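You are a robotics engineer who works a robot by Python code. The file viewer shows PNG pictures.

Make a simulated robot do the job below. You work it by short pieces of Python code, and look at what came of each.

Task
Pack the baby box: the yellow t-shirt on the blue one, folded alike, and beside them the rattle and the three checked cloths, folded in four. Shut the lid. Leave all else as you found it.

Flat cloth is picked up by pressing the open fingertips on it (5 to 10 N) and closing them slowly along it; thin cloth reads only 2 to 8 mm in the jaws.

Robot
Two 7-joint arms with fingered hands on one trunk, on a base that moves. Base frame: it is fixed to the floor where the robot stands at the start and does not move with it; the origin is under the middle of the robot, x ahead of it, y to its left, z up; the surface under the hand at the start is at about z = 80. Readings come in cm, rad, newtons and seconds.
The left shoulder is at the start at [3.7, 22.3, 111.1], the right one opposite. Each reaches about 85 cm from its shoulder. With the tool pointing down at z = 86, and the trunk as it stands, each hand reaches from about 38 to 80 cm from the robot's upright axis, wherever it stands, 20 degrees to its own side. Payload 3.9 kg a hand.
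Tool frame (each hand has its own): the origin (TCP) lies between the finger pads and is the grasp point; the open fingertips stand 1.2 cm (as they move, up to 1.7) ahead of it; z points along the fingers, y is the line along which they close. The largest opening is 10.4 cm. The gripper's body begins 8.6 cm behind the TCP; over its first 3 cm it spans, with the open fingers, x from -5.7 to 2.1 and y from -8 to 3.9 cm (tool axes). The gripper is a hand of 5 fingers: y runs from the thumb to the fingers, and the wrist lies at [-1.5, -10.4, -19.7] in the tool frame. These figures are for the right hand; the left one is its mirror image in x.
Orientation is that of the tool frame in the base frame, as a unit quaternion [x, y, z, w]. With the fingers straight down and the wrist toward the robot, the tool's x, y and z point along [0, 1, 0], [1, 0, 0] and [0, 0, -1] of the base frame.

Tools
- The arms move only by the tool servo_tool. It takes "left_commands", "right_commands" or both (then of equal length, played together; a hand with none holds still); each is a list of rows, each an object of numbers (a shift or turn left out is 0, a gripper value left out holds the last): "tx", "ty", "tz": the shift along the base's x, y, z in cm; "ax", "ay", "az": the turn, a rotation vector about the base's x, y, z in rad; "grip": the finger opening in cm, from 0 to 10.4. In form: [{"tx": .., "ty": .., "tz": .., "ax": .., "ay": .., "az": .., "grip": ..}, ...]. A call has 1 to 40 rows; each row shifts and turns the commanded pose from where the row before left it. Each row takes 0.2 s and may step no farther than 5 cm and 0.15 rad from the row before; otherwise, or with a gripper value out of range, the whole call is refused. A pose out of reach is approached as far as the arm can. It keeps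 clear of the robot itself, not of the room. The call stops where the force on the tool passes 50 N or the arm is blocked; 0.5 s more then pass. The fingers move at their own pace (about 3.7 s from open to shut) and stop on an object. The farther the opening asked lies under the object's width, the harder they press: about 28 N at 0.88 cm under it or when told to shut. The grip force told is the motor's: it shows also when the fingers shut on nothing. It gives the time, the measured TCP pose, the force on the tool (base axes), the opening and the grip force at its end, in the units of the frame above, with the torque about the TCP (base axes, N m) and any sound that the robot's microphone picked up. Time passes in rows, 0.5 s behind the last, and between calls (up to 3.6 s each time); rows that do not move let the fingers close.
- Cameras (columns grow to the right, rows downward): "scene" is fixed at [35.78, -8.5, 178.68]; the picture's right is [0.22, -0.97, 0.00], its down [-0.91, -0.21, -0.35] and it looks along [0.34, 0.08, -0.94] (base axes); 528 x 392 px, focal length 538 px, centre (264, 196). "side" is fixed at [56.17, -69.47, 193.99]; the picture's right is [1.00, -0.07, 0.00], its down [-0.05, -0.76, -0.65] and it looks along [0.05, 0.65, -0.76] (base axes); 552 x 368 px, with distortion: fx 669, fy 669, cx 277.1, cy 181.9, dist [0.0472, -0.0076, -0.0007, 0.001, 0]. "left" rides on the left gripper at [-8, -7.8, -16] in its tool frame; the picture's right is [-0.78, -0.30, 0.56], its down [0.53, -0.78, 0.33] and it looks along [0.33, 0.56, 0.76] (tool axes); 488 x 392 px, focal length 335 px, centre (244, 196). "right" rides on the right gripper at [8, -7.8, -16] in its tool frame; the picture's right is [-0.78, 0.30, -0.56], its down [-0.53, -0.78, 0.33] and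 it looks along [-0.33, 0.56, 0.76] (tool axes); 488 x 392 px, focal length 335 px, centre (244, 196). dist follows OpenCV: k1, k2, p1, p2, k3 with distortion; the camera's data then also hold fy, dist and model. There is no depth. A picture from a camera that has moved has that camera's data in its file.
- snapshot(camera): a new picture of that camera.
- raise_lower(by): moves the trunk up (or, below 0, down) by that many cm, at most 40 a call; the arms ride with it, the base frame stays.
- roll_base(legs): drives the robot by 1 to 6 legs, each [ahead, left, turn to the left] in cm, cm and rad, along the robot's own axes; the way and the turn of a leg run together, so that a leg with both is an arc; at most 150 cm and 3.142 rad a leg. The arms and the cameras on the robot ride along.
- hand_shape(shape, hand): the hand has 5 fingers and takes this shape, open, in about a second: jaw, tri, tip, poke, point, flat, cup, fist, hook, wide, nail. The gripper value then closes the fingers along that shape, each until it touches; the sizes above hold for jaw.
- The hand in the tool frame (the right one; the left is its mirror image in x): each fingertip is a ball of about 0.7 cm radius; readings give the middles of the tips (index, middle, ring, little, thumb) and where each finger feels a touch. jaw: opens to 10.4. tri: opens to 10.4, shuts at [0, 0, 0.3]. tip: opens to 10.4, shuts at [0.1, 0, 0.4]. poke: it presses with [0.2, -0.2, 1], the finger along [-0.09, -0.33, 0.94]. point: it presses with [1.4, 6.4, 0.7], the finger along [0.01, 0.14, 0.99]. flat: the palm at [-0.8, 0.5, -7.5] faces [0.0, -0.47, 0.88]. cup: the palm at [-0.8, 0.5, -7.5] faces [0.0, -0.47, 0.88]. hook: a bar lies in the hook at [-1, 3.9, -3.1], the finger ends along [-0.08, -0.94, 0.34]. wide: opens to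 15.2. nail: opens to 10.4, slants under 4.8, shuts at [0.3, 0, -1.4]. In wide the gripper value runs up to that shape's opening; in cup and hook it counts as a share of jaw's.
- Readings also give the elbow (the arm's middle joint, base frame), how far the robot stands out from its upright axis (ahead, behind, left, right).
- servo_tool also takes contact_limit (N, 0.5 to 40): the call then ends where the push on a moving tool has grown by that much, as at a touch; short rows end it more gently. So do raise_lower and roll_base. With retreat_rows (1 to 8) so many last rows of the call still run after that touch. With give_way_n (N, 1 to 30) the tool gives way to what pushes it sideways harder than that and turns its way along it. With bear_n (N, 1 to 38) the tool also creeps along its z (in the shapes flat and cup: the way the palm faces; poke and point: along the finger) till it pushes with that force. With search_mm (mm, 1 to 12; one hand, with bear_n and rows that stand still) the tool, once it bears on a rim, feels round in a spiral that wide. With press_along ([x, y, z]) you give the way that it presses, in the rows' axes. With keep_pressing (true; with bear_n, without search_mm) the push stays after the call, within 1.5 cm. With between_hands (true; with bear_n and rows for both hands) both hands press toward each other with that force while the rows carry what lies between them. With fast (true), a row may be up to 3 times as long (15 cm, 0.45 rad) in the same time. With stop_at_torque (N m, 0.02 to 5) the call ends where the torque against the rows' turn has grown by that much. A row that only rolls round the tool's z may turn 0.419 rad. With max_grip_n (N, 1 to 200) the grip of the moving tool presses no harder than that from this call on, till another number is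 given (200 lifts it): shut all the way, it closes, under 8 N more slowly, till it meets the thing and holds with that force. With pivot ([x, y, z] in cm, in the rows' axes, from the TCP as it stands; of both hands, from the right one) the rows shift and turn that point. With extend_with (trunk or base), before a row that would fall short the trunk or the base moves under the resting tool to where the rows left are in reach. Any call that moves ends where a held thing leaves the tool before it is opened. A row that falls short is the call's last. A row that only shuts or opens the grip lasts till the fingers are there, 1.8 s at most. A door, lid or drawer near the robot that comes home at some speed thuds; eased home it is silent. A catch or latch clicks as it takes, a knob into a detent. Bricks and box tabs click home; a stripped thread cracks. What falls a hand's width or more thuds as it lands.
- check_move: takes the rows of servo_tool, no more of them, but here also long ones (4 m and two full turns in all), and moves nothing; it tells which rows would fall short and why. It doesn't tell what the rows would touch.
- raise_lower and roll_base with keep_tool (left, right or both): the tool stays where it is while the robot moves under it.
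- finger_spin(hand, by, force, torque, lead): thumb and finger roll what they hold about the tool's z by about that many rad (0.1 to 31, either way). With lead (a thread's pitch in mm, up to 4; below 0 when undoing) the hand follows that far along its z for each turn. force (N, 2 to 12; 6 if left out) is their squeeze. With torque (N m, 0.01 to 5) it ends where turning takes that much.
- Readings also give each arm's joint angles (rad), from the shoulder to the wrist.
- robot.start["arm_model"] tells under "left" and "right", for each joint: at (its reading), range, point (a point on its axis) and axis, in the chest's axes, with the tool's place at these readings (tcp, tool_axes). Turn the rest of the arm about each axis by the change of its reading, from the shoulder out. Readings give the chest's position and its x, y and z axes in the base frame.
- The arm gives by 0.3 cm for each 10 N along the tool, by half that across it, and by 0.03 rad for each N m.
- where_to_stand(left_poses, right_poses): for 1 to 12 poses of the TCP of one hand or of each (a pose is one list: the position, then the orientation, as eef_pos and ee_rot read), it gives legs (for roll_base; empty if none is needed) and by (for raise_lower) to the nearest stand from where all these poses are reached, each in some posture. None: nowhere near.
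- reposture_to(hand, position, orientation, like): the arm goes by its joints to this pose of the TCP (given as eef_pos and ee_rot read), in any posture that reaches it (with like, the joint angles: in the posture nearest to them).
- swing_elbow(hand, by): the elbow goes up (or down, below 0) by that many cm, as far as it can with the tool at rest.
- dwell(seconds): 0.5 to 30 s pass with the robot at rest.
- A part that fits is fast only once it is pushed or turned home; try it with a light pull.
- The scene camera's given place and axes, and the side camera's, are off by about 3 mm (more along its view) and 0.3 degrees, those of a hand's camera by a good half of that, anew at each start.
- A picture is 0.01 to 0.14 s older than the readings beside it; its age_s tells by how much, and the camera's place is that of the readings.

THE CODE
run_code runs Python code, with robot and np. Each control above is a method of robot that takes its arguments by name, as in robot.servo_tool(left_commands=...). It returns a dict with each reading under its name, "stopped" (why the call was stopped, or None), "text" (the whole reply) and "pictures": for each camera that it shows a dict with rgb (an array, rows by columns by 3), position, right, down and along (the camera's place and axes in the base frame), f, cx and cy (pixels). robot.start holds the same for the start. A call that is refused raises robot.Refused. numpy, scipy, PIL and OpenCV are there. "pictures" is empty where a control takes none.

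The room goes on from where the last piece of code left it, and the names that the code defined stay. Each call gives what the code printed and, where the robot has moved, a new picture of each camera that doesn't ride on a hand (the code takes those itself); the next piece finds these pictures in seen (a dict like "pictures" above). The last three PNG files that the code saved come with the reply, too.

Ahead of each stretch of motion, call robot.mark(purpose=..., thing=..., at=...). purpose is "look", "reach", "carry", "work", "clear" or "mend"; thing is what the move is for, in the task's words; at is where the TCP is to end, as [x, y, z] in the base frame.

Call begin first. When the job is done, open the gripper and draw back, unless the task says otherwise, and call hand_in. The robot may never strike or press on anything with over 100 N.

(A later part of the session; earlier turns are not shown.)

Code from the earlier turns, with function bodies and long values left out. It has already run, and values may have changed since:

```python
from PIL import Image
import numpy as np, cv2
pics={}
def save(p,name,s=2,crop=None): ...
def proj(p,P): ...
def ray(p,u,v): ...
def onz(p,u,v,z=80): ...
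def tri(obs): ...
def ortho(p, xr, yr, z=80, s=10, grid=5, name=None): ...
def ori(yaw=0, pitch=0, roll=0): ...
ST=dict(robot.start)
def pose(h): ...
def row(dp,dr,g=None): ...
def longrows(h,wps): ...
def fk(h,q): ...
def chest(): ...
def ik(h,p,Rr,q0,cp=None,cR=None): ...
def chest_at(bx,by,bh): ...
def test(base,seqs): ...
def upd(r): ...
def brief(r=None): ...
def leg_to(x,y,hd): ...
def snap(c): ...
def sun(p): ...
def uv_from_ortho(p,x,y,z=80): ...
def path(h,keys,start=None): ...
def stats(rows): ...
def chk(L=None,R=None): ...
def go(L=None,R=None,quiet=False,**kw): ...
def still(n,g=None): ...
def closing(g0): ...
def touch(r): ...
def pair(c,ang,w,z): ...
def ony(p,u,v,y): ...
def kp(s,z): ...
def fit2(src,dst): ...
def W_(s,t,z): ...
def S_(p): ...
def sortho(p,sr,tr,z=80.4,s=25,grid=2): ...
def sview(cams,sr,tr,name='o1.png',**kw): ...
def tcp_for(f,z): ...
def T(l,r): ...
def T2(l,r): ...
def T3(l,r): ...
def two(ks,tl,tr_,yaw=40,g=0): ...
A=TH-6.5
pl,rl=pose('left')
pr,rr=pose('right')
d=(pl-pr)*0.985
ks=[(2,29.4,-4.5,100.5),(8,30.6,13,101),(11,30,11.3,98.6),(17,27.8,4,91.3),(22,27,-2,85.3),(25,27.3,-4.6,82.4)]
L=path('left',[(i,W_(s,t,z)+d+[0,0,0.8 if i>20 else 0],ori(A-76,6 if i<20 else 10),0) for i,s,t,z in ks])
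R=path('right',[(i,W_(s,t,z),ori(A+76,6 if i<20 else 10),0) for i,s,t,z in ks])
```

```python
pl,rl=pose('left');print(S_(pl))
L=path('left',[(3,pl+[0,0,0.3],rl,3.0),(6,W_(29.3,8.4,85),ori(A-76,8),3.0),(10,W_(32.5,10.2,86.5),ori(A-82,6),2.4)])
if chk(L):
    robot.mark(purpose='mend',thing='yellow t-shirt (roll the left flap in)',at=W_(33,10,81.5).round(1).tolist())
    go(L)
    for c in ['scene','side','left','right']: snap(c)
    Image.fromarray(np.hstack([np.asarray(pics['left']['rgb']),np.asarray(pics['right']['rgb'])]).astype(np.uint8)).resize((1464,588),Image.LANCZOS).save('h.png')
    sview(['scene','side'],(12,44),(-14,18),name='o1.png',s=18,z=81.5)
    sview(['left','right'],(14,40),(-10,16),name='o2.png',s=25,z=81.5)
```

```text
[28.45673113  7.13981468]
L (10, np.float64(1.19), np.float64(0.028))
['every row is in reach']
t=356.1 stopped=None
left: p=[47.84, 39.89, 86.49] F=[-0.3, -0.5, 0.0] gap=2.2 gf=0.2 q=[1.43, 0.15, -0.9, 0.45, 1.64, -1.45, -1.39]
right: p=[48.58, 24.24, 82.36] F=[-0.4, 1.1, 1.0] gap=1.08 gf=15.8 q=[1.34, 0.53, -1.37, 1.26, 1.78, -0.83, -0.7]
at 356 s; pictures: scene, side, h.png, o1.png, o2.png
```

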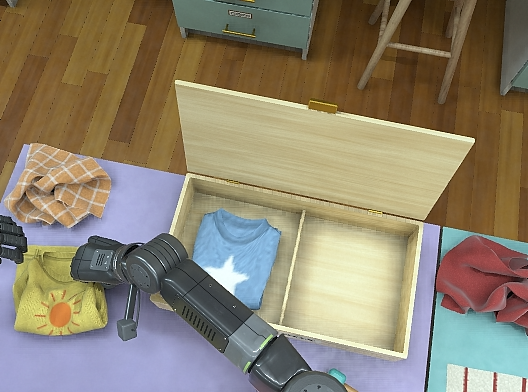

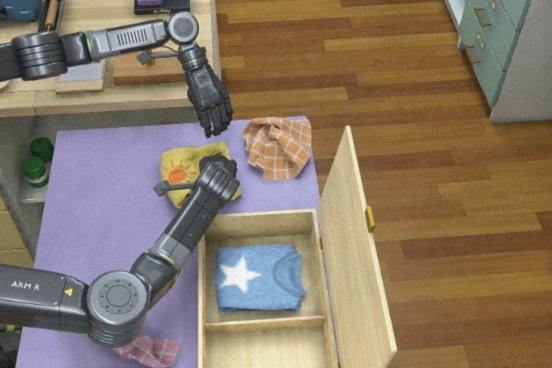

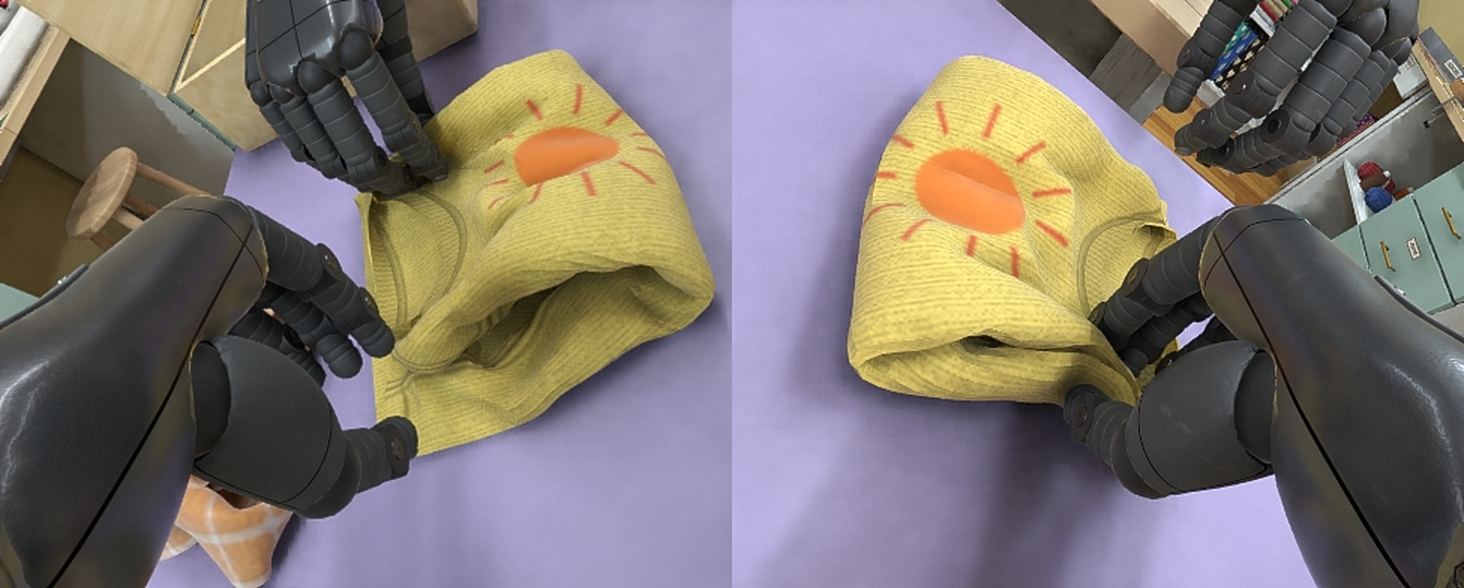

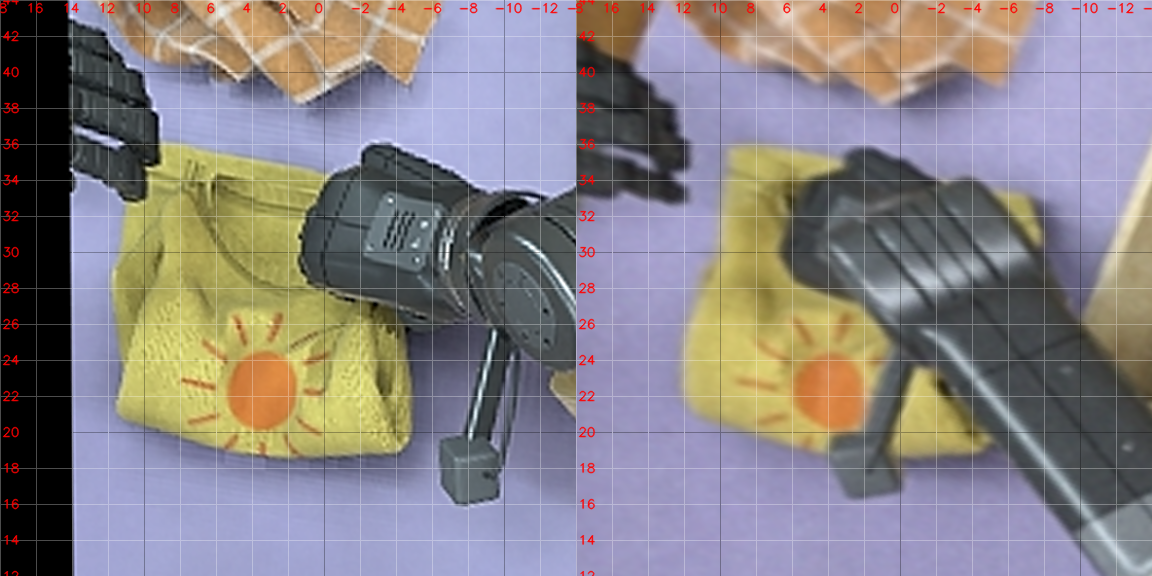

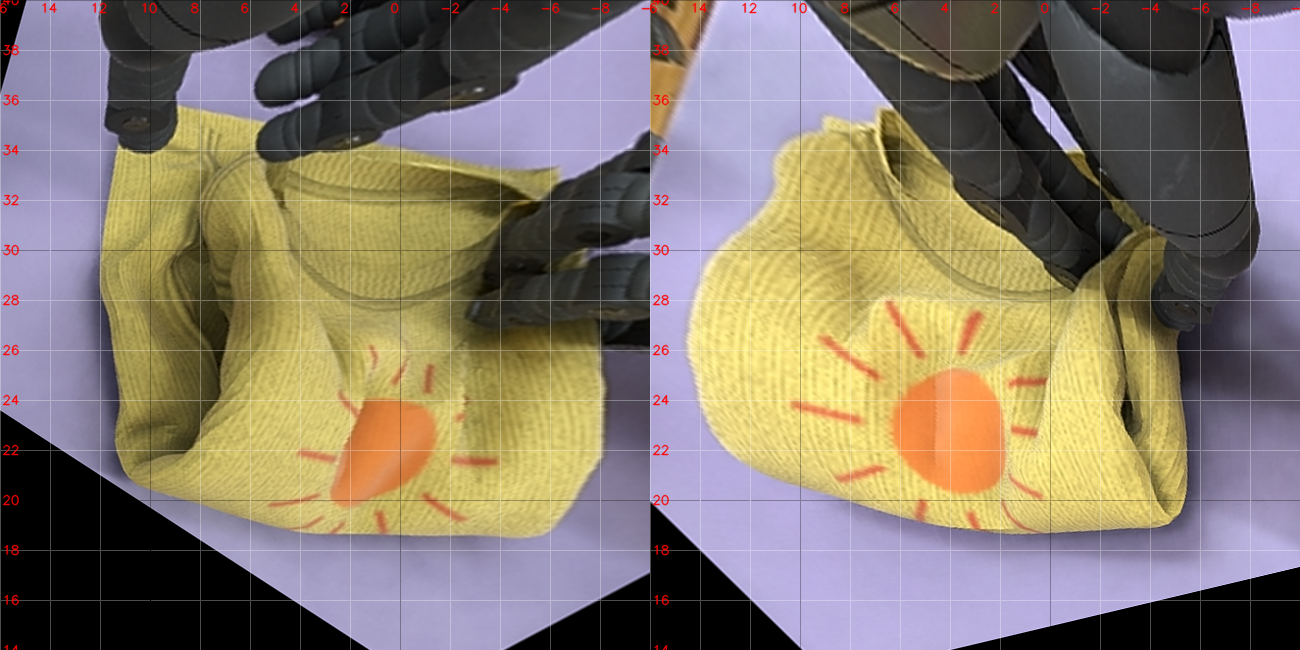

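```python
Rl=ori(A-78,11)
L=path('left',[(3,W_(30,9.7,85),Rl,5.0),(7,W_(29.4,9.5,82.3),Rl,5.0)])
robot.mark(purpose='mend',thing='yellow t-shirt (grip both halves)',at=W_(29.2,7,81.5).round(1).tolist())
go(L,contact_limit=8)
go(still(4),bear_n=6,press_along=[0,0,-1]);print(ST.get('left_touch'))
for c in ['left','right']: snap(c)
Image.fromarray(np.hstack([np.asarray(pics['left']['rgb']),np.asarray(pics['right']['rgb'])]).astype(np.uint8)).resize((1464,588),Image.LANCZOS).save('h.png')
```

```text
t=358.8 stopped=None
left: p=[45.17, 38.08, 82.28] F=[-0.2, -0.2, 0.6] gap=4.75 gf=0.1 q=[1.2, 0.31, -0.85, 0.85, 1.65, -1.32, -1.21]
right: p=[48.59, 24.24, 82.34] F=[-0.3, 1.1, 1.2] gap=1.08 gf=16.3 q=[1.34, 0.53, -1.37, 1.26, 1.78, -0.83, -0.7]
t=360.1 stopped=None
left: p=[45.21, 38.12, 81.84] F=[-0.1, 0.6, 5.6] gap=4.88 gf=0.1 q=[1.2, 0.31, -0.85, 0.84, 1.64, -1.31, -1.22]
right: p=[48.57, 24.24, 82.35] F=[-0.2, 0.9, 1.1] gap=1.08 gf=15.6 q=[1.34, 0.53, -1.37, 1.26, 1.79, -0.83, -0.7]
[None, None, None, None, [-0.37, -3.55, 1.21]]
at 360 s; pictures: scene, side, h.png
```

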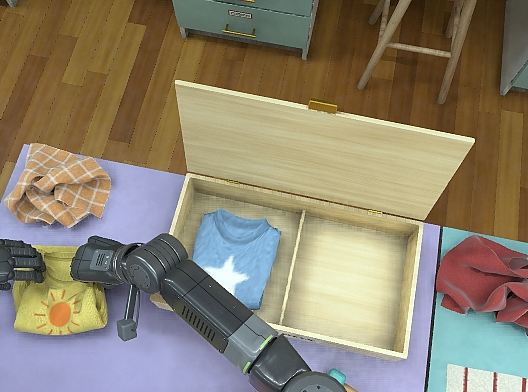

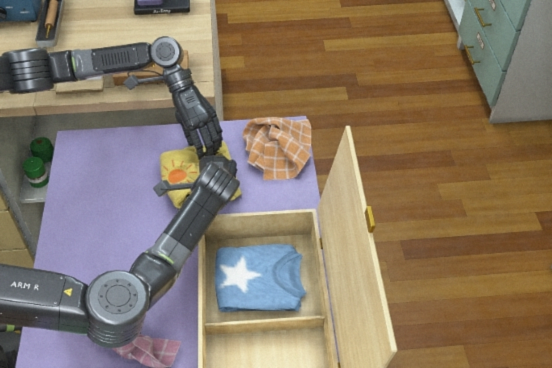

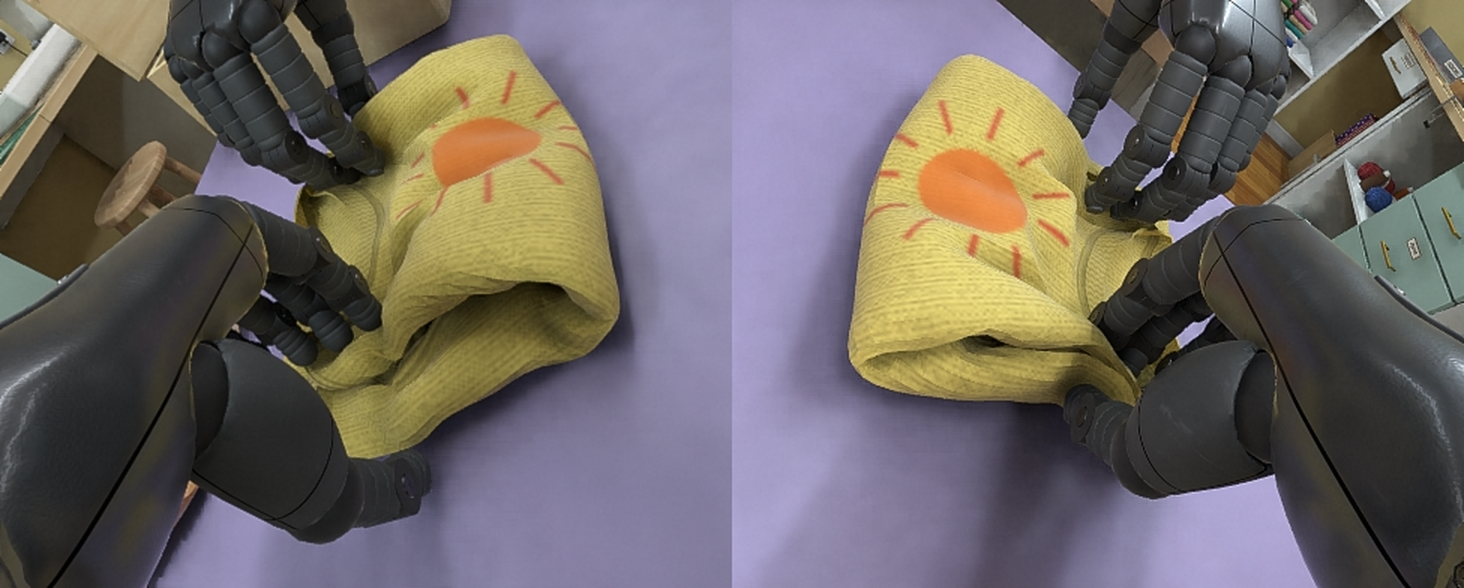

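```python
dv=W_(-0.3,-2.3,0)-W_(0,0,0)
gs=[4.6,4.2,3.8,3.4,3.0,2.6,2.2,1.8,1.4,0,0,0]
L=[row(dv/9 if i<9 else [0,0,0],[0,0,0],g) for i,g in enumerate(gs)]
go(L,bear_n=5,press_along=[0,0,-1],max_grip_n=16)
for c in ['left','right']: snap(c)
Image.fromarray(np.hstack([np.asarray(pics['left']['rgb']),np.asarray(pics['right']['rgb'])]).astype(np.uint8)).resize((1464,588),Image.LANCZOS).save('h.png')
```

```text
t=363.1 stopped=None
left: p=[45.74, 35.86, 81.38] F=[0.1, 0.8, 6.4] gap=0.99 gf=15.9 q=[1.18, 0.28, -0.86, 0.86, 1.62, -1.28, -1.19]
right: p=[48.57, 24.22, 82.36] F=[-0.2, 0.8, 1.1] gap=1.08 gf=16.1 q=[1.34, 0.53, -1.37, 1.26, 1.78, -0.83, -0.7]
at 363 s; pictures: scene, side, h.png
```

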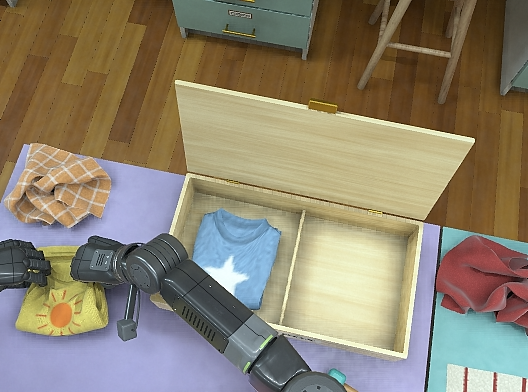

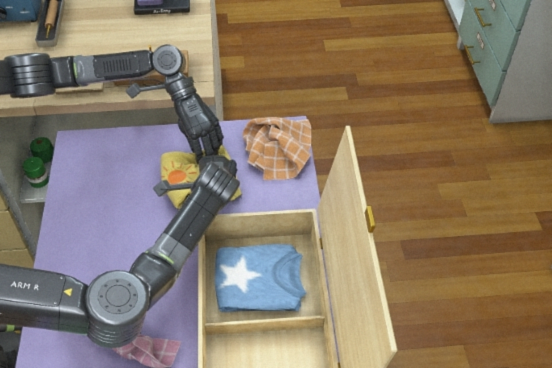

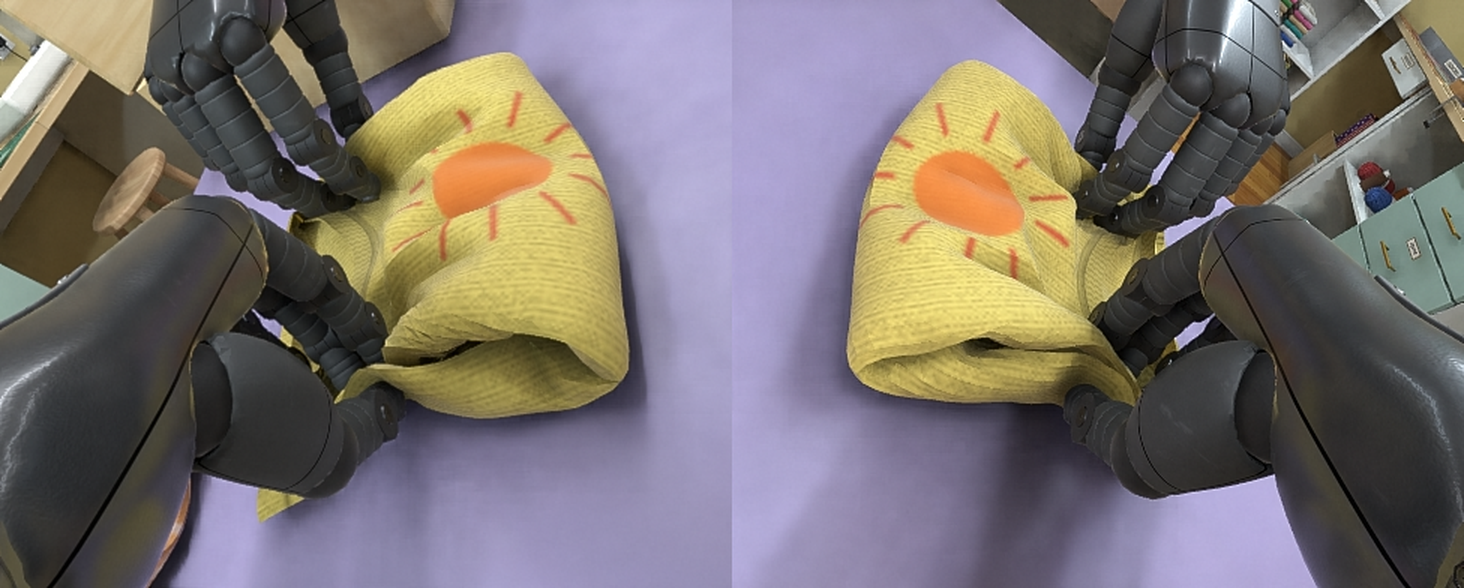

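```python
pl,rl=pose('left');pr,rr=pose('right')
L=path('left',[(3,[pl[0],pl[1],85],rl,0),(10,[pl[0]+1,pl[1]-1.5,98.5],ori(A-77,5),0)])
R=path('right',[(3,[pr[0],pr[1],84.7],rr,0),(10,[pr[0]+1,pr[1]-1.4,98.3],ori(A+76,6),0)])
if chk(L,R):
    robot.mark(purpose='carry',thing='yellow t-shirt',at=[59.0,8,84.8])
    go(L,R)
    for c in ['scene','side','left','right']: snap(c)
    Image.fromarray(np.hstack([np.asarray(pics['left']['rgb']),np.asarray(pics['right']['rgb'])]).astype(np.uint8)).resize((1464,588),Image.LANCZOS).save('h.png')
    save(pics['side'],'side.png',4,(130,40,330,230))
    save(pics['scene'],'sc.png',6,(0,190,150,350))
```

```text
L (10, np.float64(2.4), np.float64(0.016))
R (10, np.float64(2.68), np.float64(0.009))
['every row is in reach']
t=365.8 stopped=None
left: p=[46.74, 34.32, 98.14] F=[-0.2, -0.5, -0.1] gap=0.42 gf=15.9 q=[1.48, 0.23, -0.86, 0.91, 1.56, -1.5, -0.88]
right: p=[49.68, 22.81, 98.26] F=[0.0, 0.9, -0.2] gap=1.08 gf=16.3 q=[1.64, 0.55, -1.34, 1.27, 1.85, -1.11, -0.55]
at 366 s; pictures: scene, side, h.png, side.png, sc.png
```

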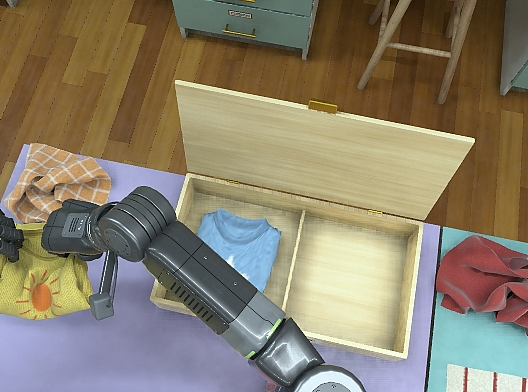

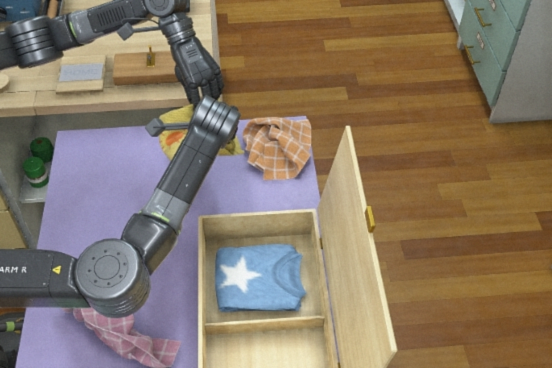

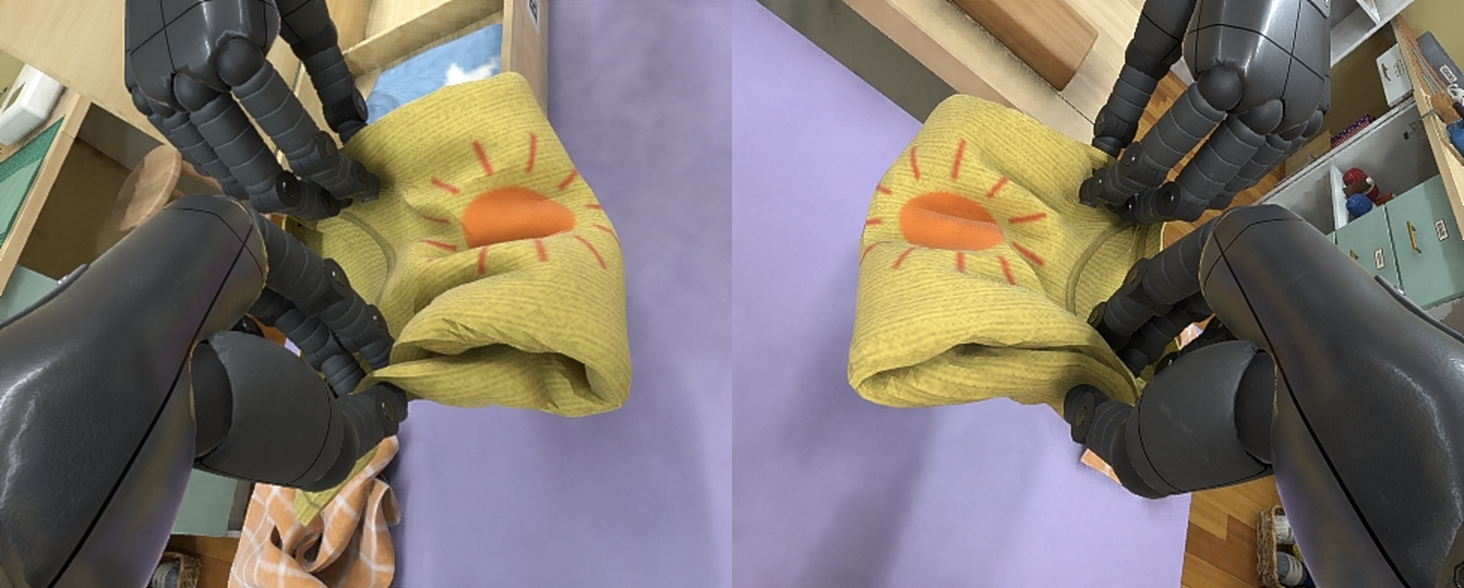

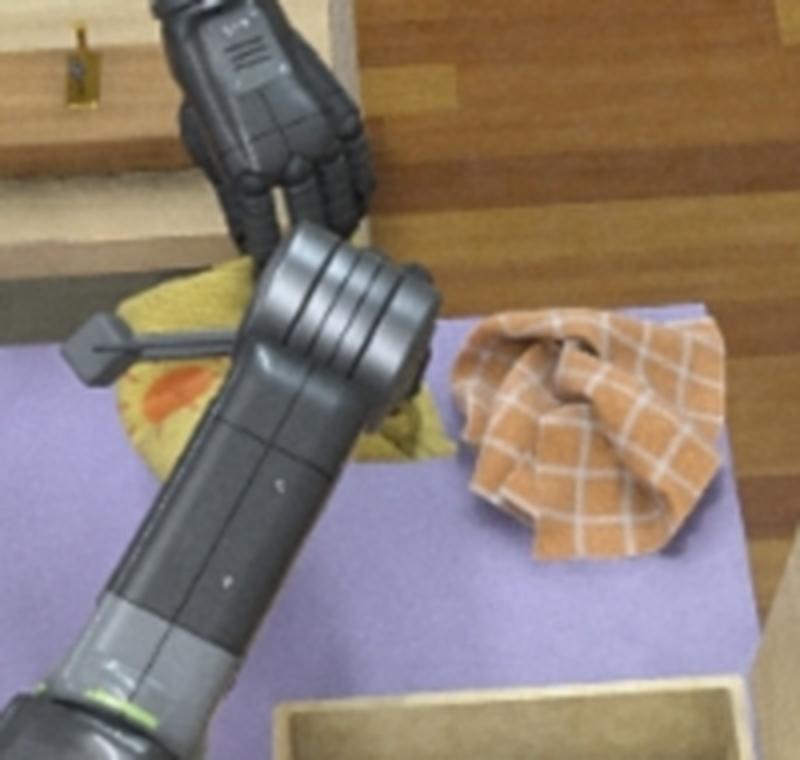

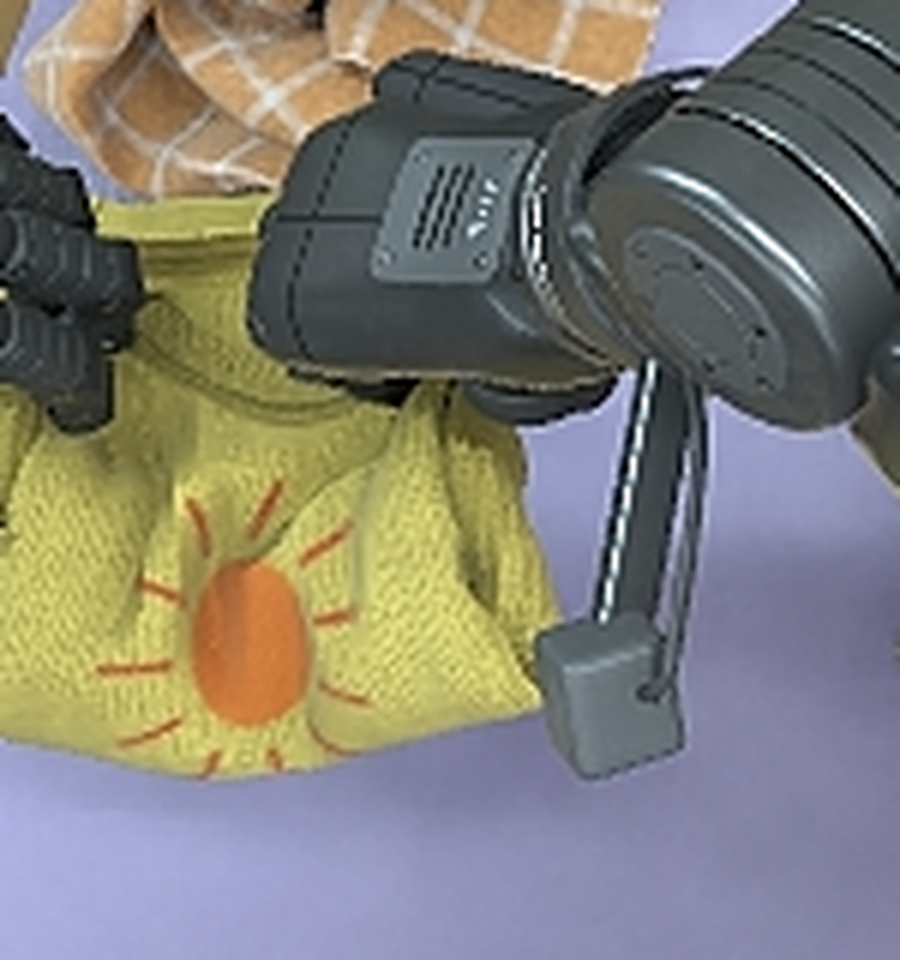

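```python
robot.mark(purpose='carry',thing='yellow t-shirt',at=[59.4,7.3,84.8])
r=upd(robot.roll_base(legs=[leg_to(-2.8,-4.6,0.145)]));brief(r);print(ST['robot x, y, heading'])
for c in ['scene','side','left','right']: snap(c)
Image.fromarray(np.hstack([np.asarray(pics['left']['rgb']),np.asarray(pics['right']['rgb'])]).astype(np.uint8)).resize((1464,588),Image.LANCZOS).save('h.png')
Image.fromarray(np.hstack([ortho(pics[c],(42,74),(-12,18),z=97,s=22,grid=2) for c in ['scene','side']])).save('o1.png')
```

```text
t=368.1 stopped=None
left: p=[58.03, 6.78, 98.14] F=[-0.4, -0.5, 0.0] gap=0.4 gf=16.1 q=[1.48, 0.23, -0.86, 0.91, 1.56, -1.5, -0.88]
right: p=[57.85, -5.08, 98.24] F=[0.2, 1.0, 0.1] gap=1.08 gf=16.4 q=[1.63, 0.55, -1.34, 1.27, 1.85, -1.11, -0.55]
[-2.62, -5.13, 0.123]
at 368 s; pictures: scene, side, h.png, o1.png
```

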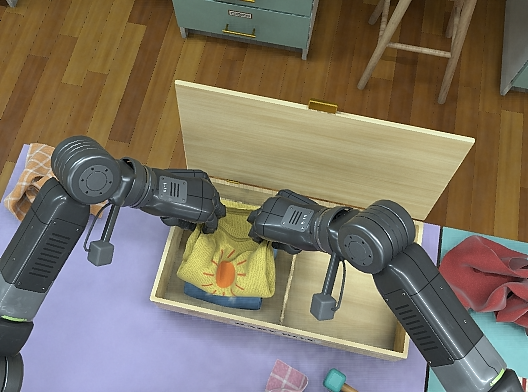

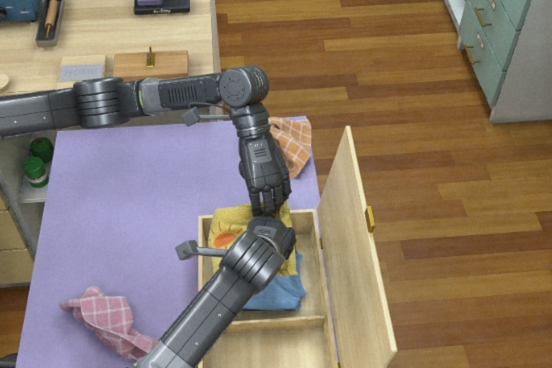

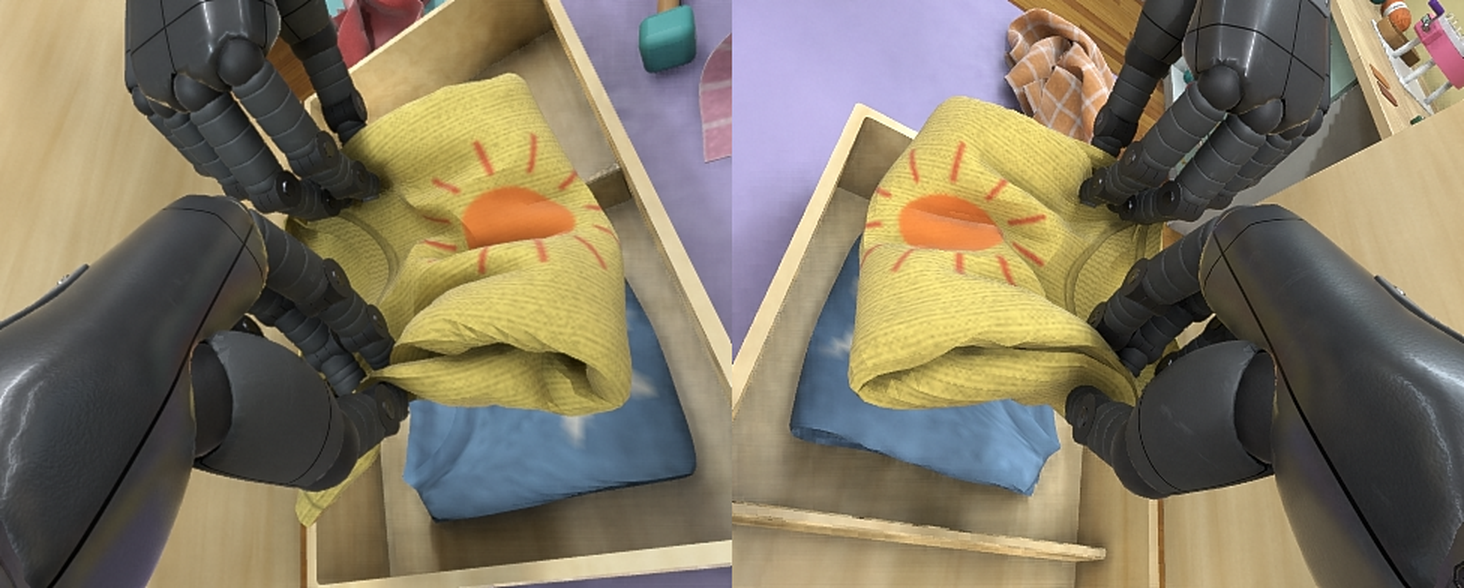

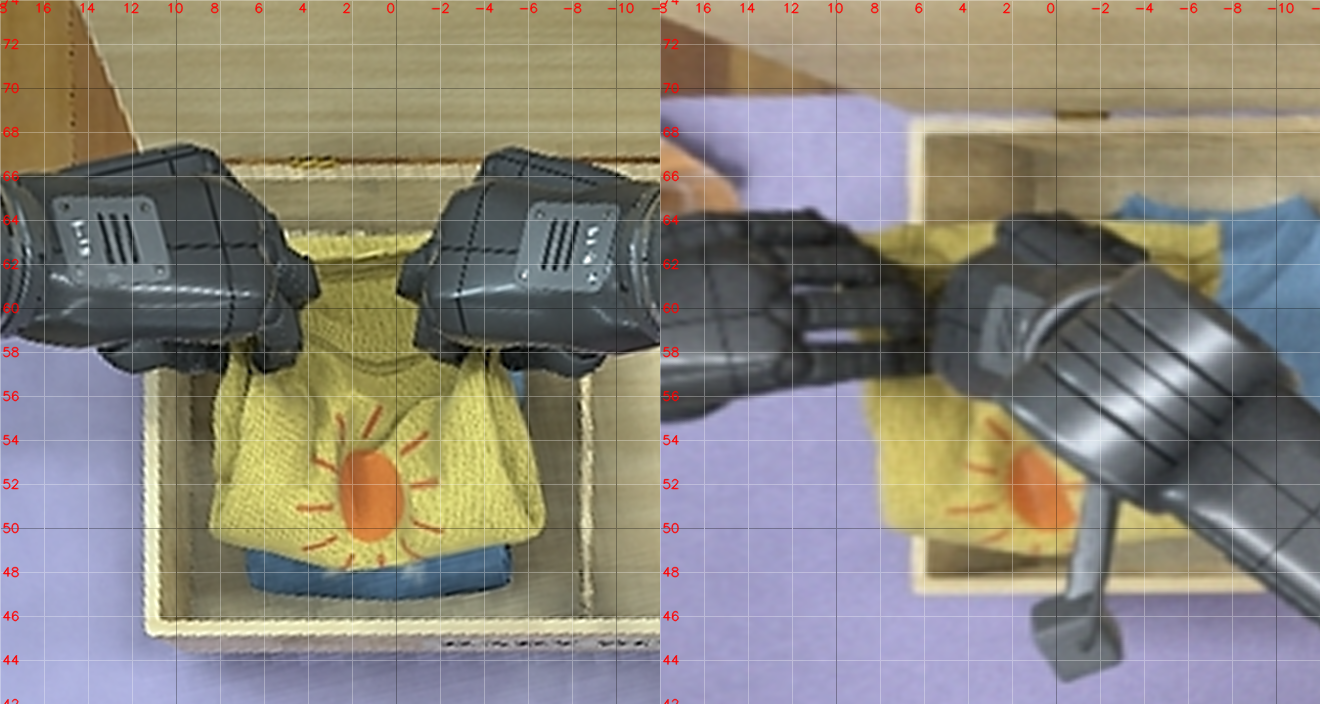

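```python
pl,rl=pose('left');pr,rr=pose('right')
L=path('left',[(4,[59.2,7.7,92],ori(-77,1),0),(9,[59.5,7.8,86.2],ori(-77,-2),0)])
R=path('right',[(4,[59.2,-4.1,92],ori(76,4),0),(9,[59.5,-4.0,86.2],ori(76,3),0)])
if chk(L,R):
    go(L,R,contact_limit=5)
    for c in ['scene','side','left','right']: snap(c)
    Image.fromarray(np.hstack([np.asarray(pics['left']['rgb']),np.asarray(pics['right']['rgb'])]).astype(np.uint8)).resize((1464,588),Image.LANCZOS).save('h.png')
    Image.fromarray(np.hstack([ortho(pics[c],(42,74),(-12,18),z=85,s=22,grid=2) for c in ['scene','side']])).save('o1.png')
```

```text
L (9, np.float64(1.74), np.float64(0.017))
R (9, np.float64(1.79), np.float64(0.01))
['every row is in reach']
t=373.5 stopped=None
left: p=[59.51, 7.8, 86.2] F=[-0.4, -0.4, 0.2] gap=0.4 gf=15.8 q=[1.38, 0.15, -0.92, 0.71, 1.45, -1.41, -1.06]
right: p=[59.49, -3.94, 86.16] F=[0.0, 0.4, 0.4] gap=1.06 gf=15.9 q=[1.46, 0.46, -1.39, 1.13, 1.78, -0.99, -0.67]
at 374 s; pictures: scene, side, h.png, o1.png
```

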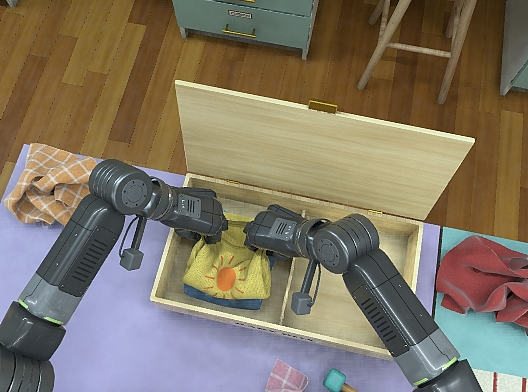

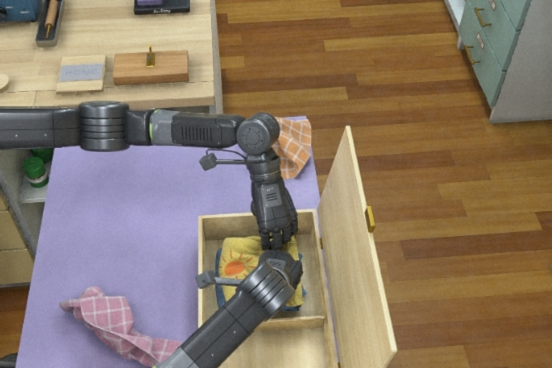

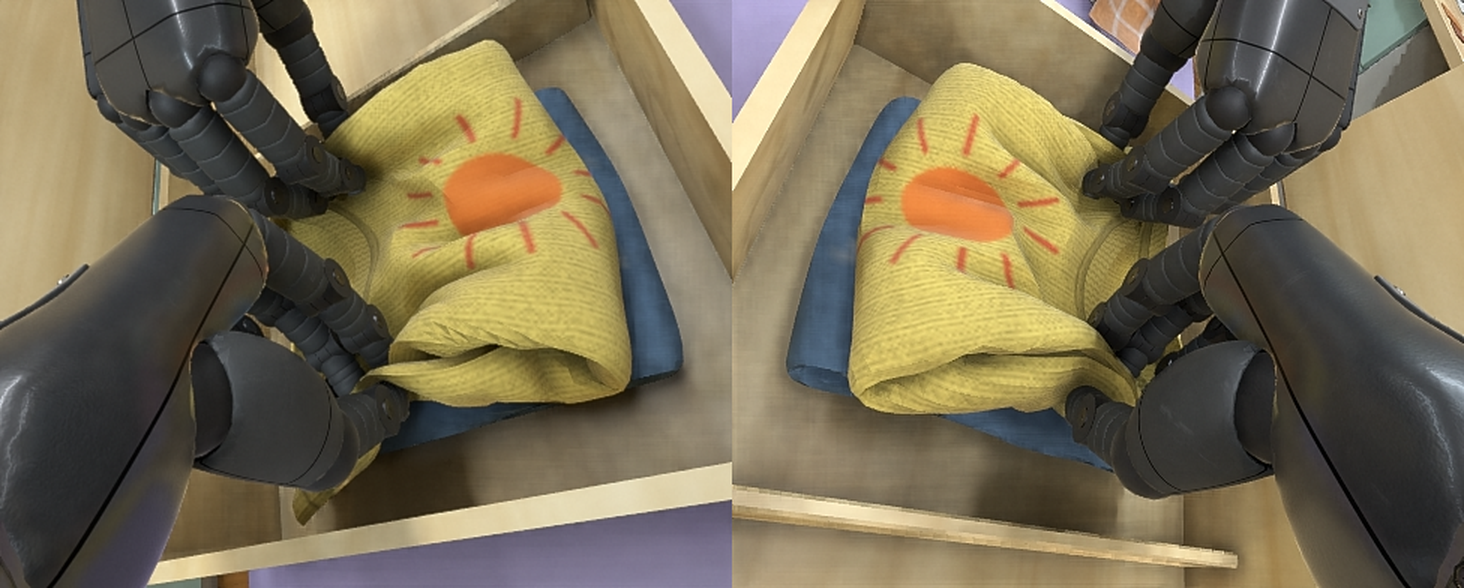

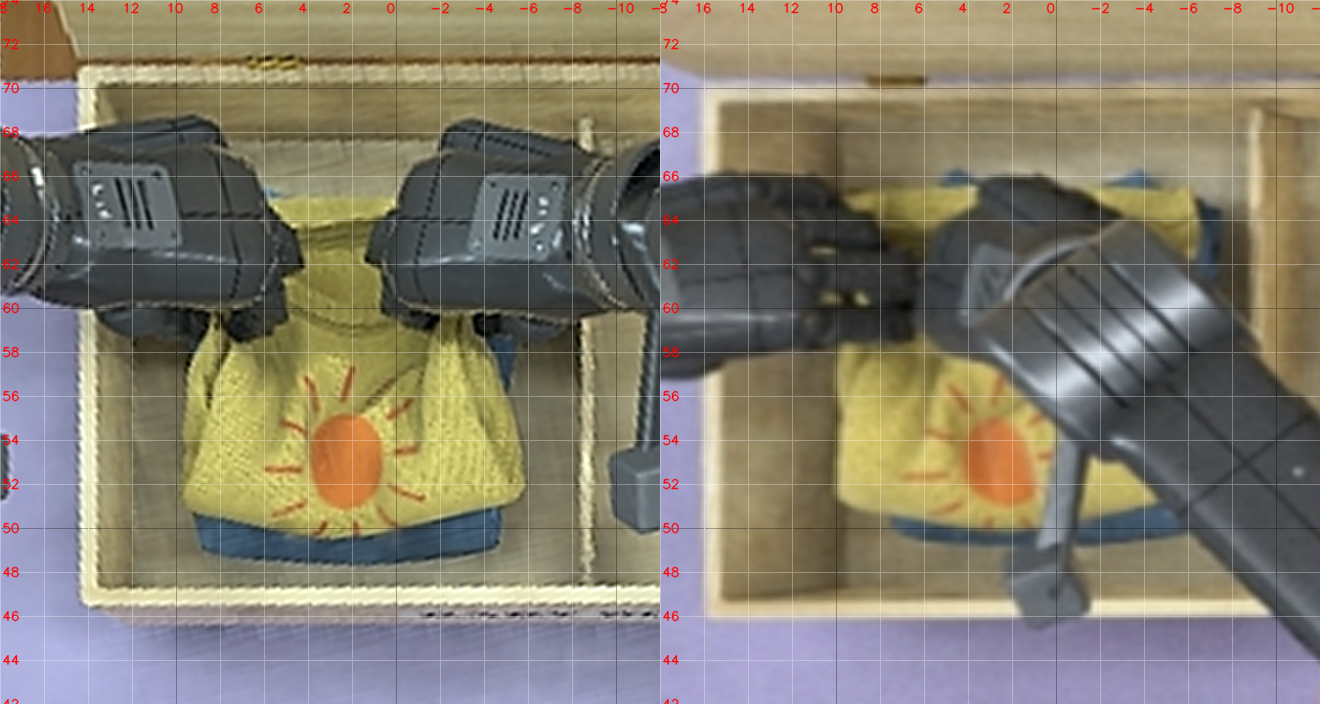

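```python
L=path('left',[(4,[59.5,7.8,84.0],None,0)]);R=path('right',[(4,[59.5,-3.9,84.0],None,0)])
go(L,R,contact_limit=3)
pl,rl=pose('left');pr,rr=pose('right')
L=path('left',[(4,pl,rl,2.4),(7,pl+[0,0.3,2.0],rl,2.4),(11,[58.5,9.5,92],rl,2.4),(15,[55,14,97],ori(-62,0),2.4)])
R=path('right',[(4,pr,rr,2.6),(7,pr+[0,-1.0,2.0],rr,2.6),(11,[58,-7,92],ori(72,0),2.6),(15,[53,-13,97],ori(55,0),2.6)])
if chk(L,R):
    robot.mark(purpose='clear',thing='yellow t-shirt',at=[55,14,97])
    go(L,R)
    for c in ['scene','side','left','right']: snap(c)
    Image.fromarray(np.hstack([np.asarray(pics['left']['rgb']),np.asarray(pics['right']['rgb'])]).astype(np.uint8)).resize((1464,588),Image.LANCZOS).save('h.png')
    Image.fromarray(np.hstack([ortho(pics[c],(42,74),(-12,18),z=84.5,s=22,grid=2) for c in ['scene','side']])).save('o1.png')
```

```text
t=375.1 stopped=stopped in row 4 (right hand): the force on the tool changed by as much as was asked; the commanded pose now lies on the row's line, as far along as the tool got
left: p=[59.53, 7.75, 85.05] F=[-0.5, 0.0, 0.8] gap=0.42 gf=16.3 q=[1.36, 0.14, -0.92, 0.7, 1.45, -1.4, -1.07]
right: p=[59.55, -3.96, 85.16] F=[-0.3, 0.0, 2.7] gap=1.08 gf=16.3 q=[1.44, 0.45, -1.39, 1.12, 1.77, -0.98, -0.68]
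L (15, np.float64(2.23), np.float64(0.066))
R (15, np.float64(2.81), np.float64(0.074))
['every row is in reach']
t=379.4 stopped=None
left: p=[54.97, 14.02, 96.94] F=[-0.3, -0.2, 0.1] gap=2.6 gf=0.1 q=[1.38, 0.46, -0.83, 1.25, 1.45, -1.49, -0.56]
right: p=[52.95, -13.07, 96.94] F=[-0.1, 0.9, 0.5] gap=2.68 gf=0.1 q=[1.67, 0.84, -1.42, 1.7, 1.58, -1.09, 0.05]
at 379 s; pictures: scene, side, h.png, o1.png
```

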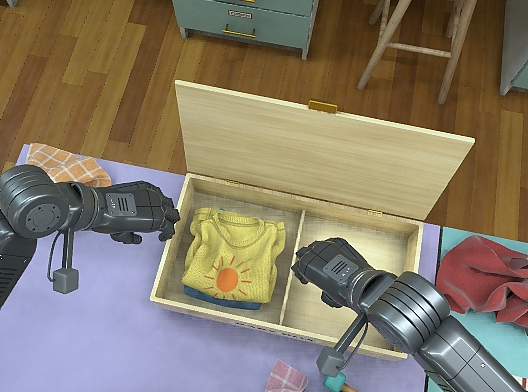

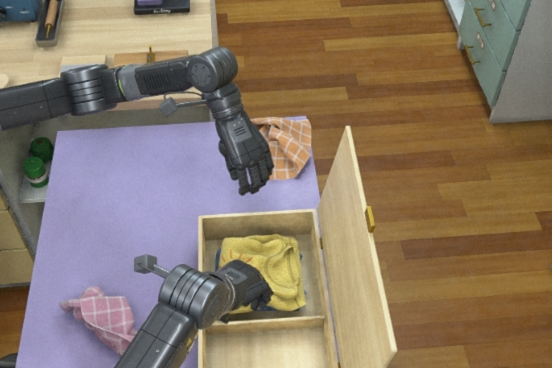

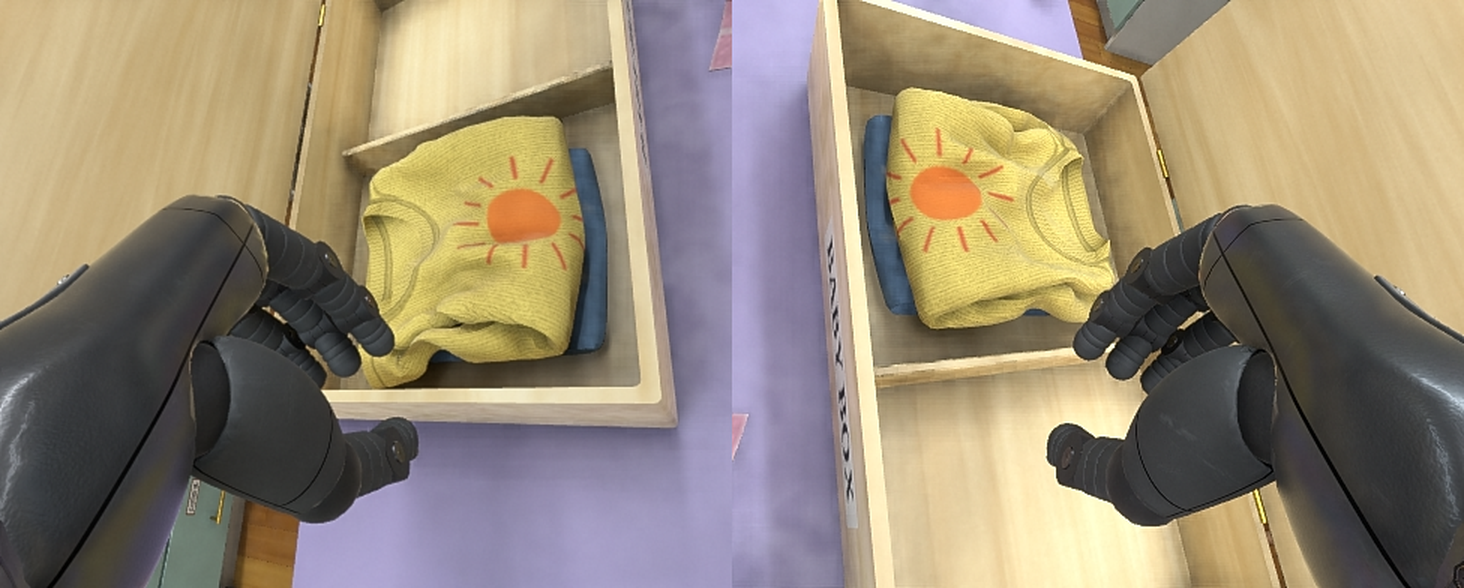

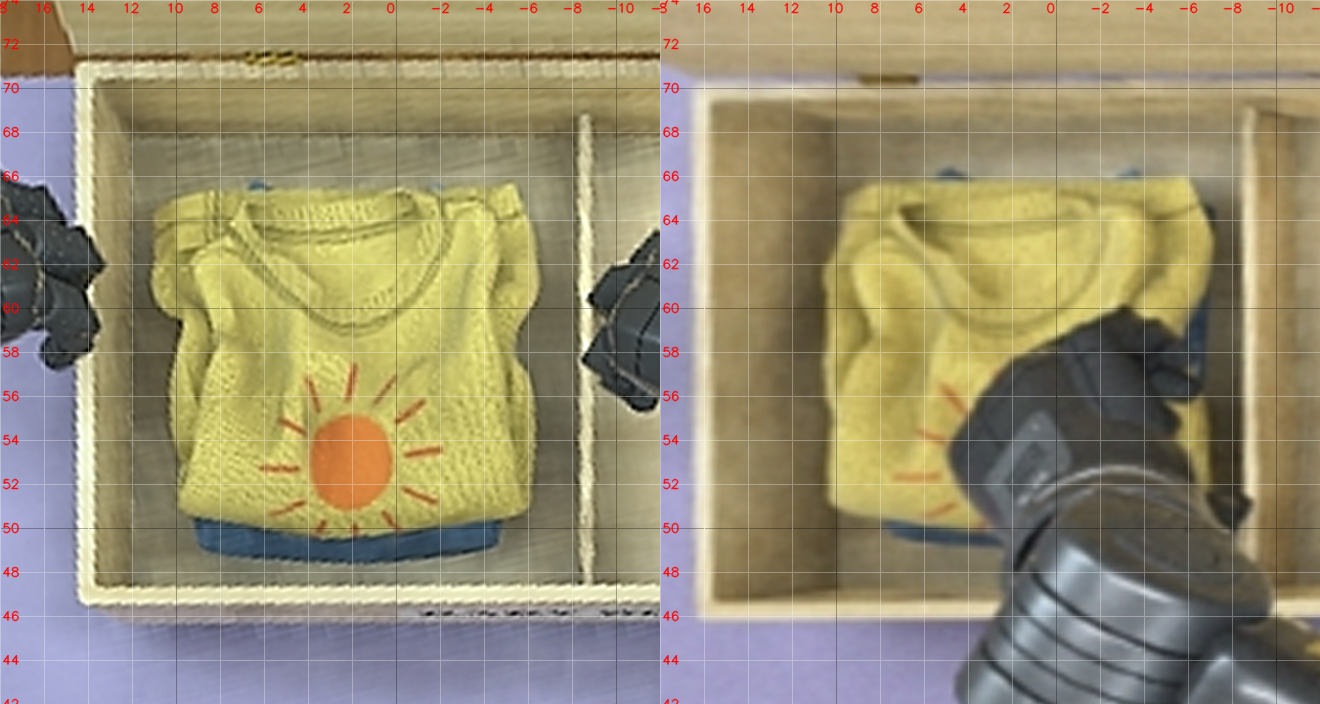

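```python
def orange_centre(p,box):
    a=np.asarray(p['rgb']).astype(float)[box[1]:box[3],box[0]:box[2]]
    m=((a[...,0]-a[...,1])>55)&(a[...,0]>150)&(a[...,2]<130)
    m=cv2.morphologyEx(m.astype(np.uint8),cv2.MORPH_OPEN,np.ones((5,5),np.uint8))
    ys,xs=np.nonzero(m);return xs.mean()+box[0]+.5,ys.mean()+box[1]+.5
obs=[(pics['left'],*orange_centre(pics['left'],(300,100,400,190))),(pics['right'],*orange_centre(pics['right'],(100,90,190,170))),(pics['scene'],*orange_centre(pics['scene'],(200,255,255,305)))]
print([o[1:] for o in obs]);print(tri(obs))
# sweep heights: photo-consistency between the two hand cameras and the scene camera
ims=[np.hstack([ortho(pics[c],(46,70),(-10,14),z=z,s=16,grid=2) for c in ['left','right','scene']]) for z in (85.5,87.5)]
Image.fromarray(np.vstack(ims)).save('o1.png')
save(pics['left'],'l.png',4,(210,50,460,300));save(pics['right'],'r.png',4,(50,30,300,270))
```

```text
[(np.float64(347.88), np.float64(144.50714285714287)), (np.float64(141.96), np.float64(129.2111111111111)), (np.float64(227.38717948717948), np.float64(280.24871794871797))]
(array([52.89235955,  1.66229243, 85.67146862]), [array([1.9, 0.9]), array([-0.1, -2. ]), array([ 1.6, -0.5])])
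at 379 s; pictures: o1.png, l.png, r.png
```

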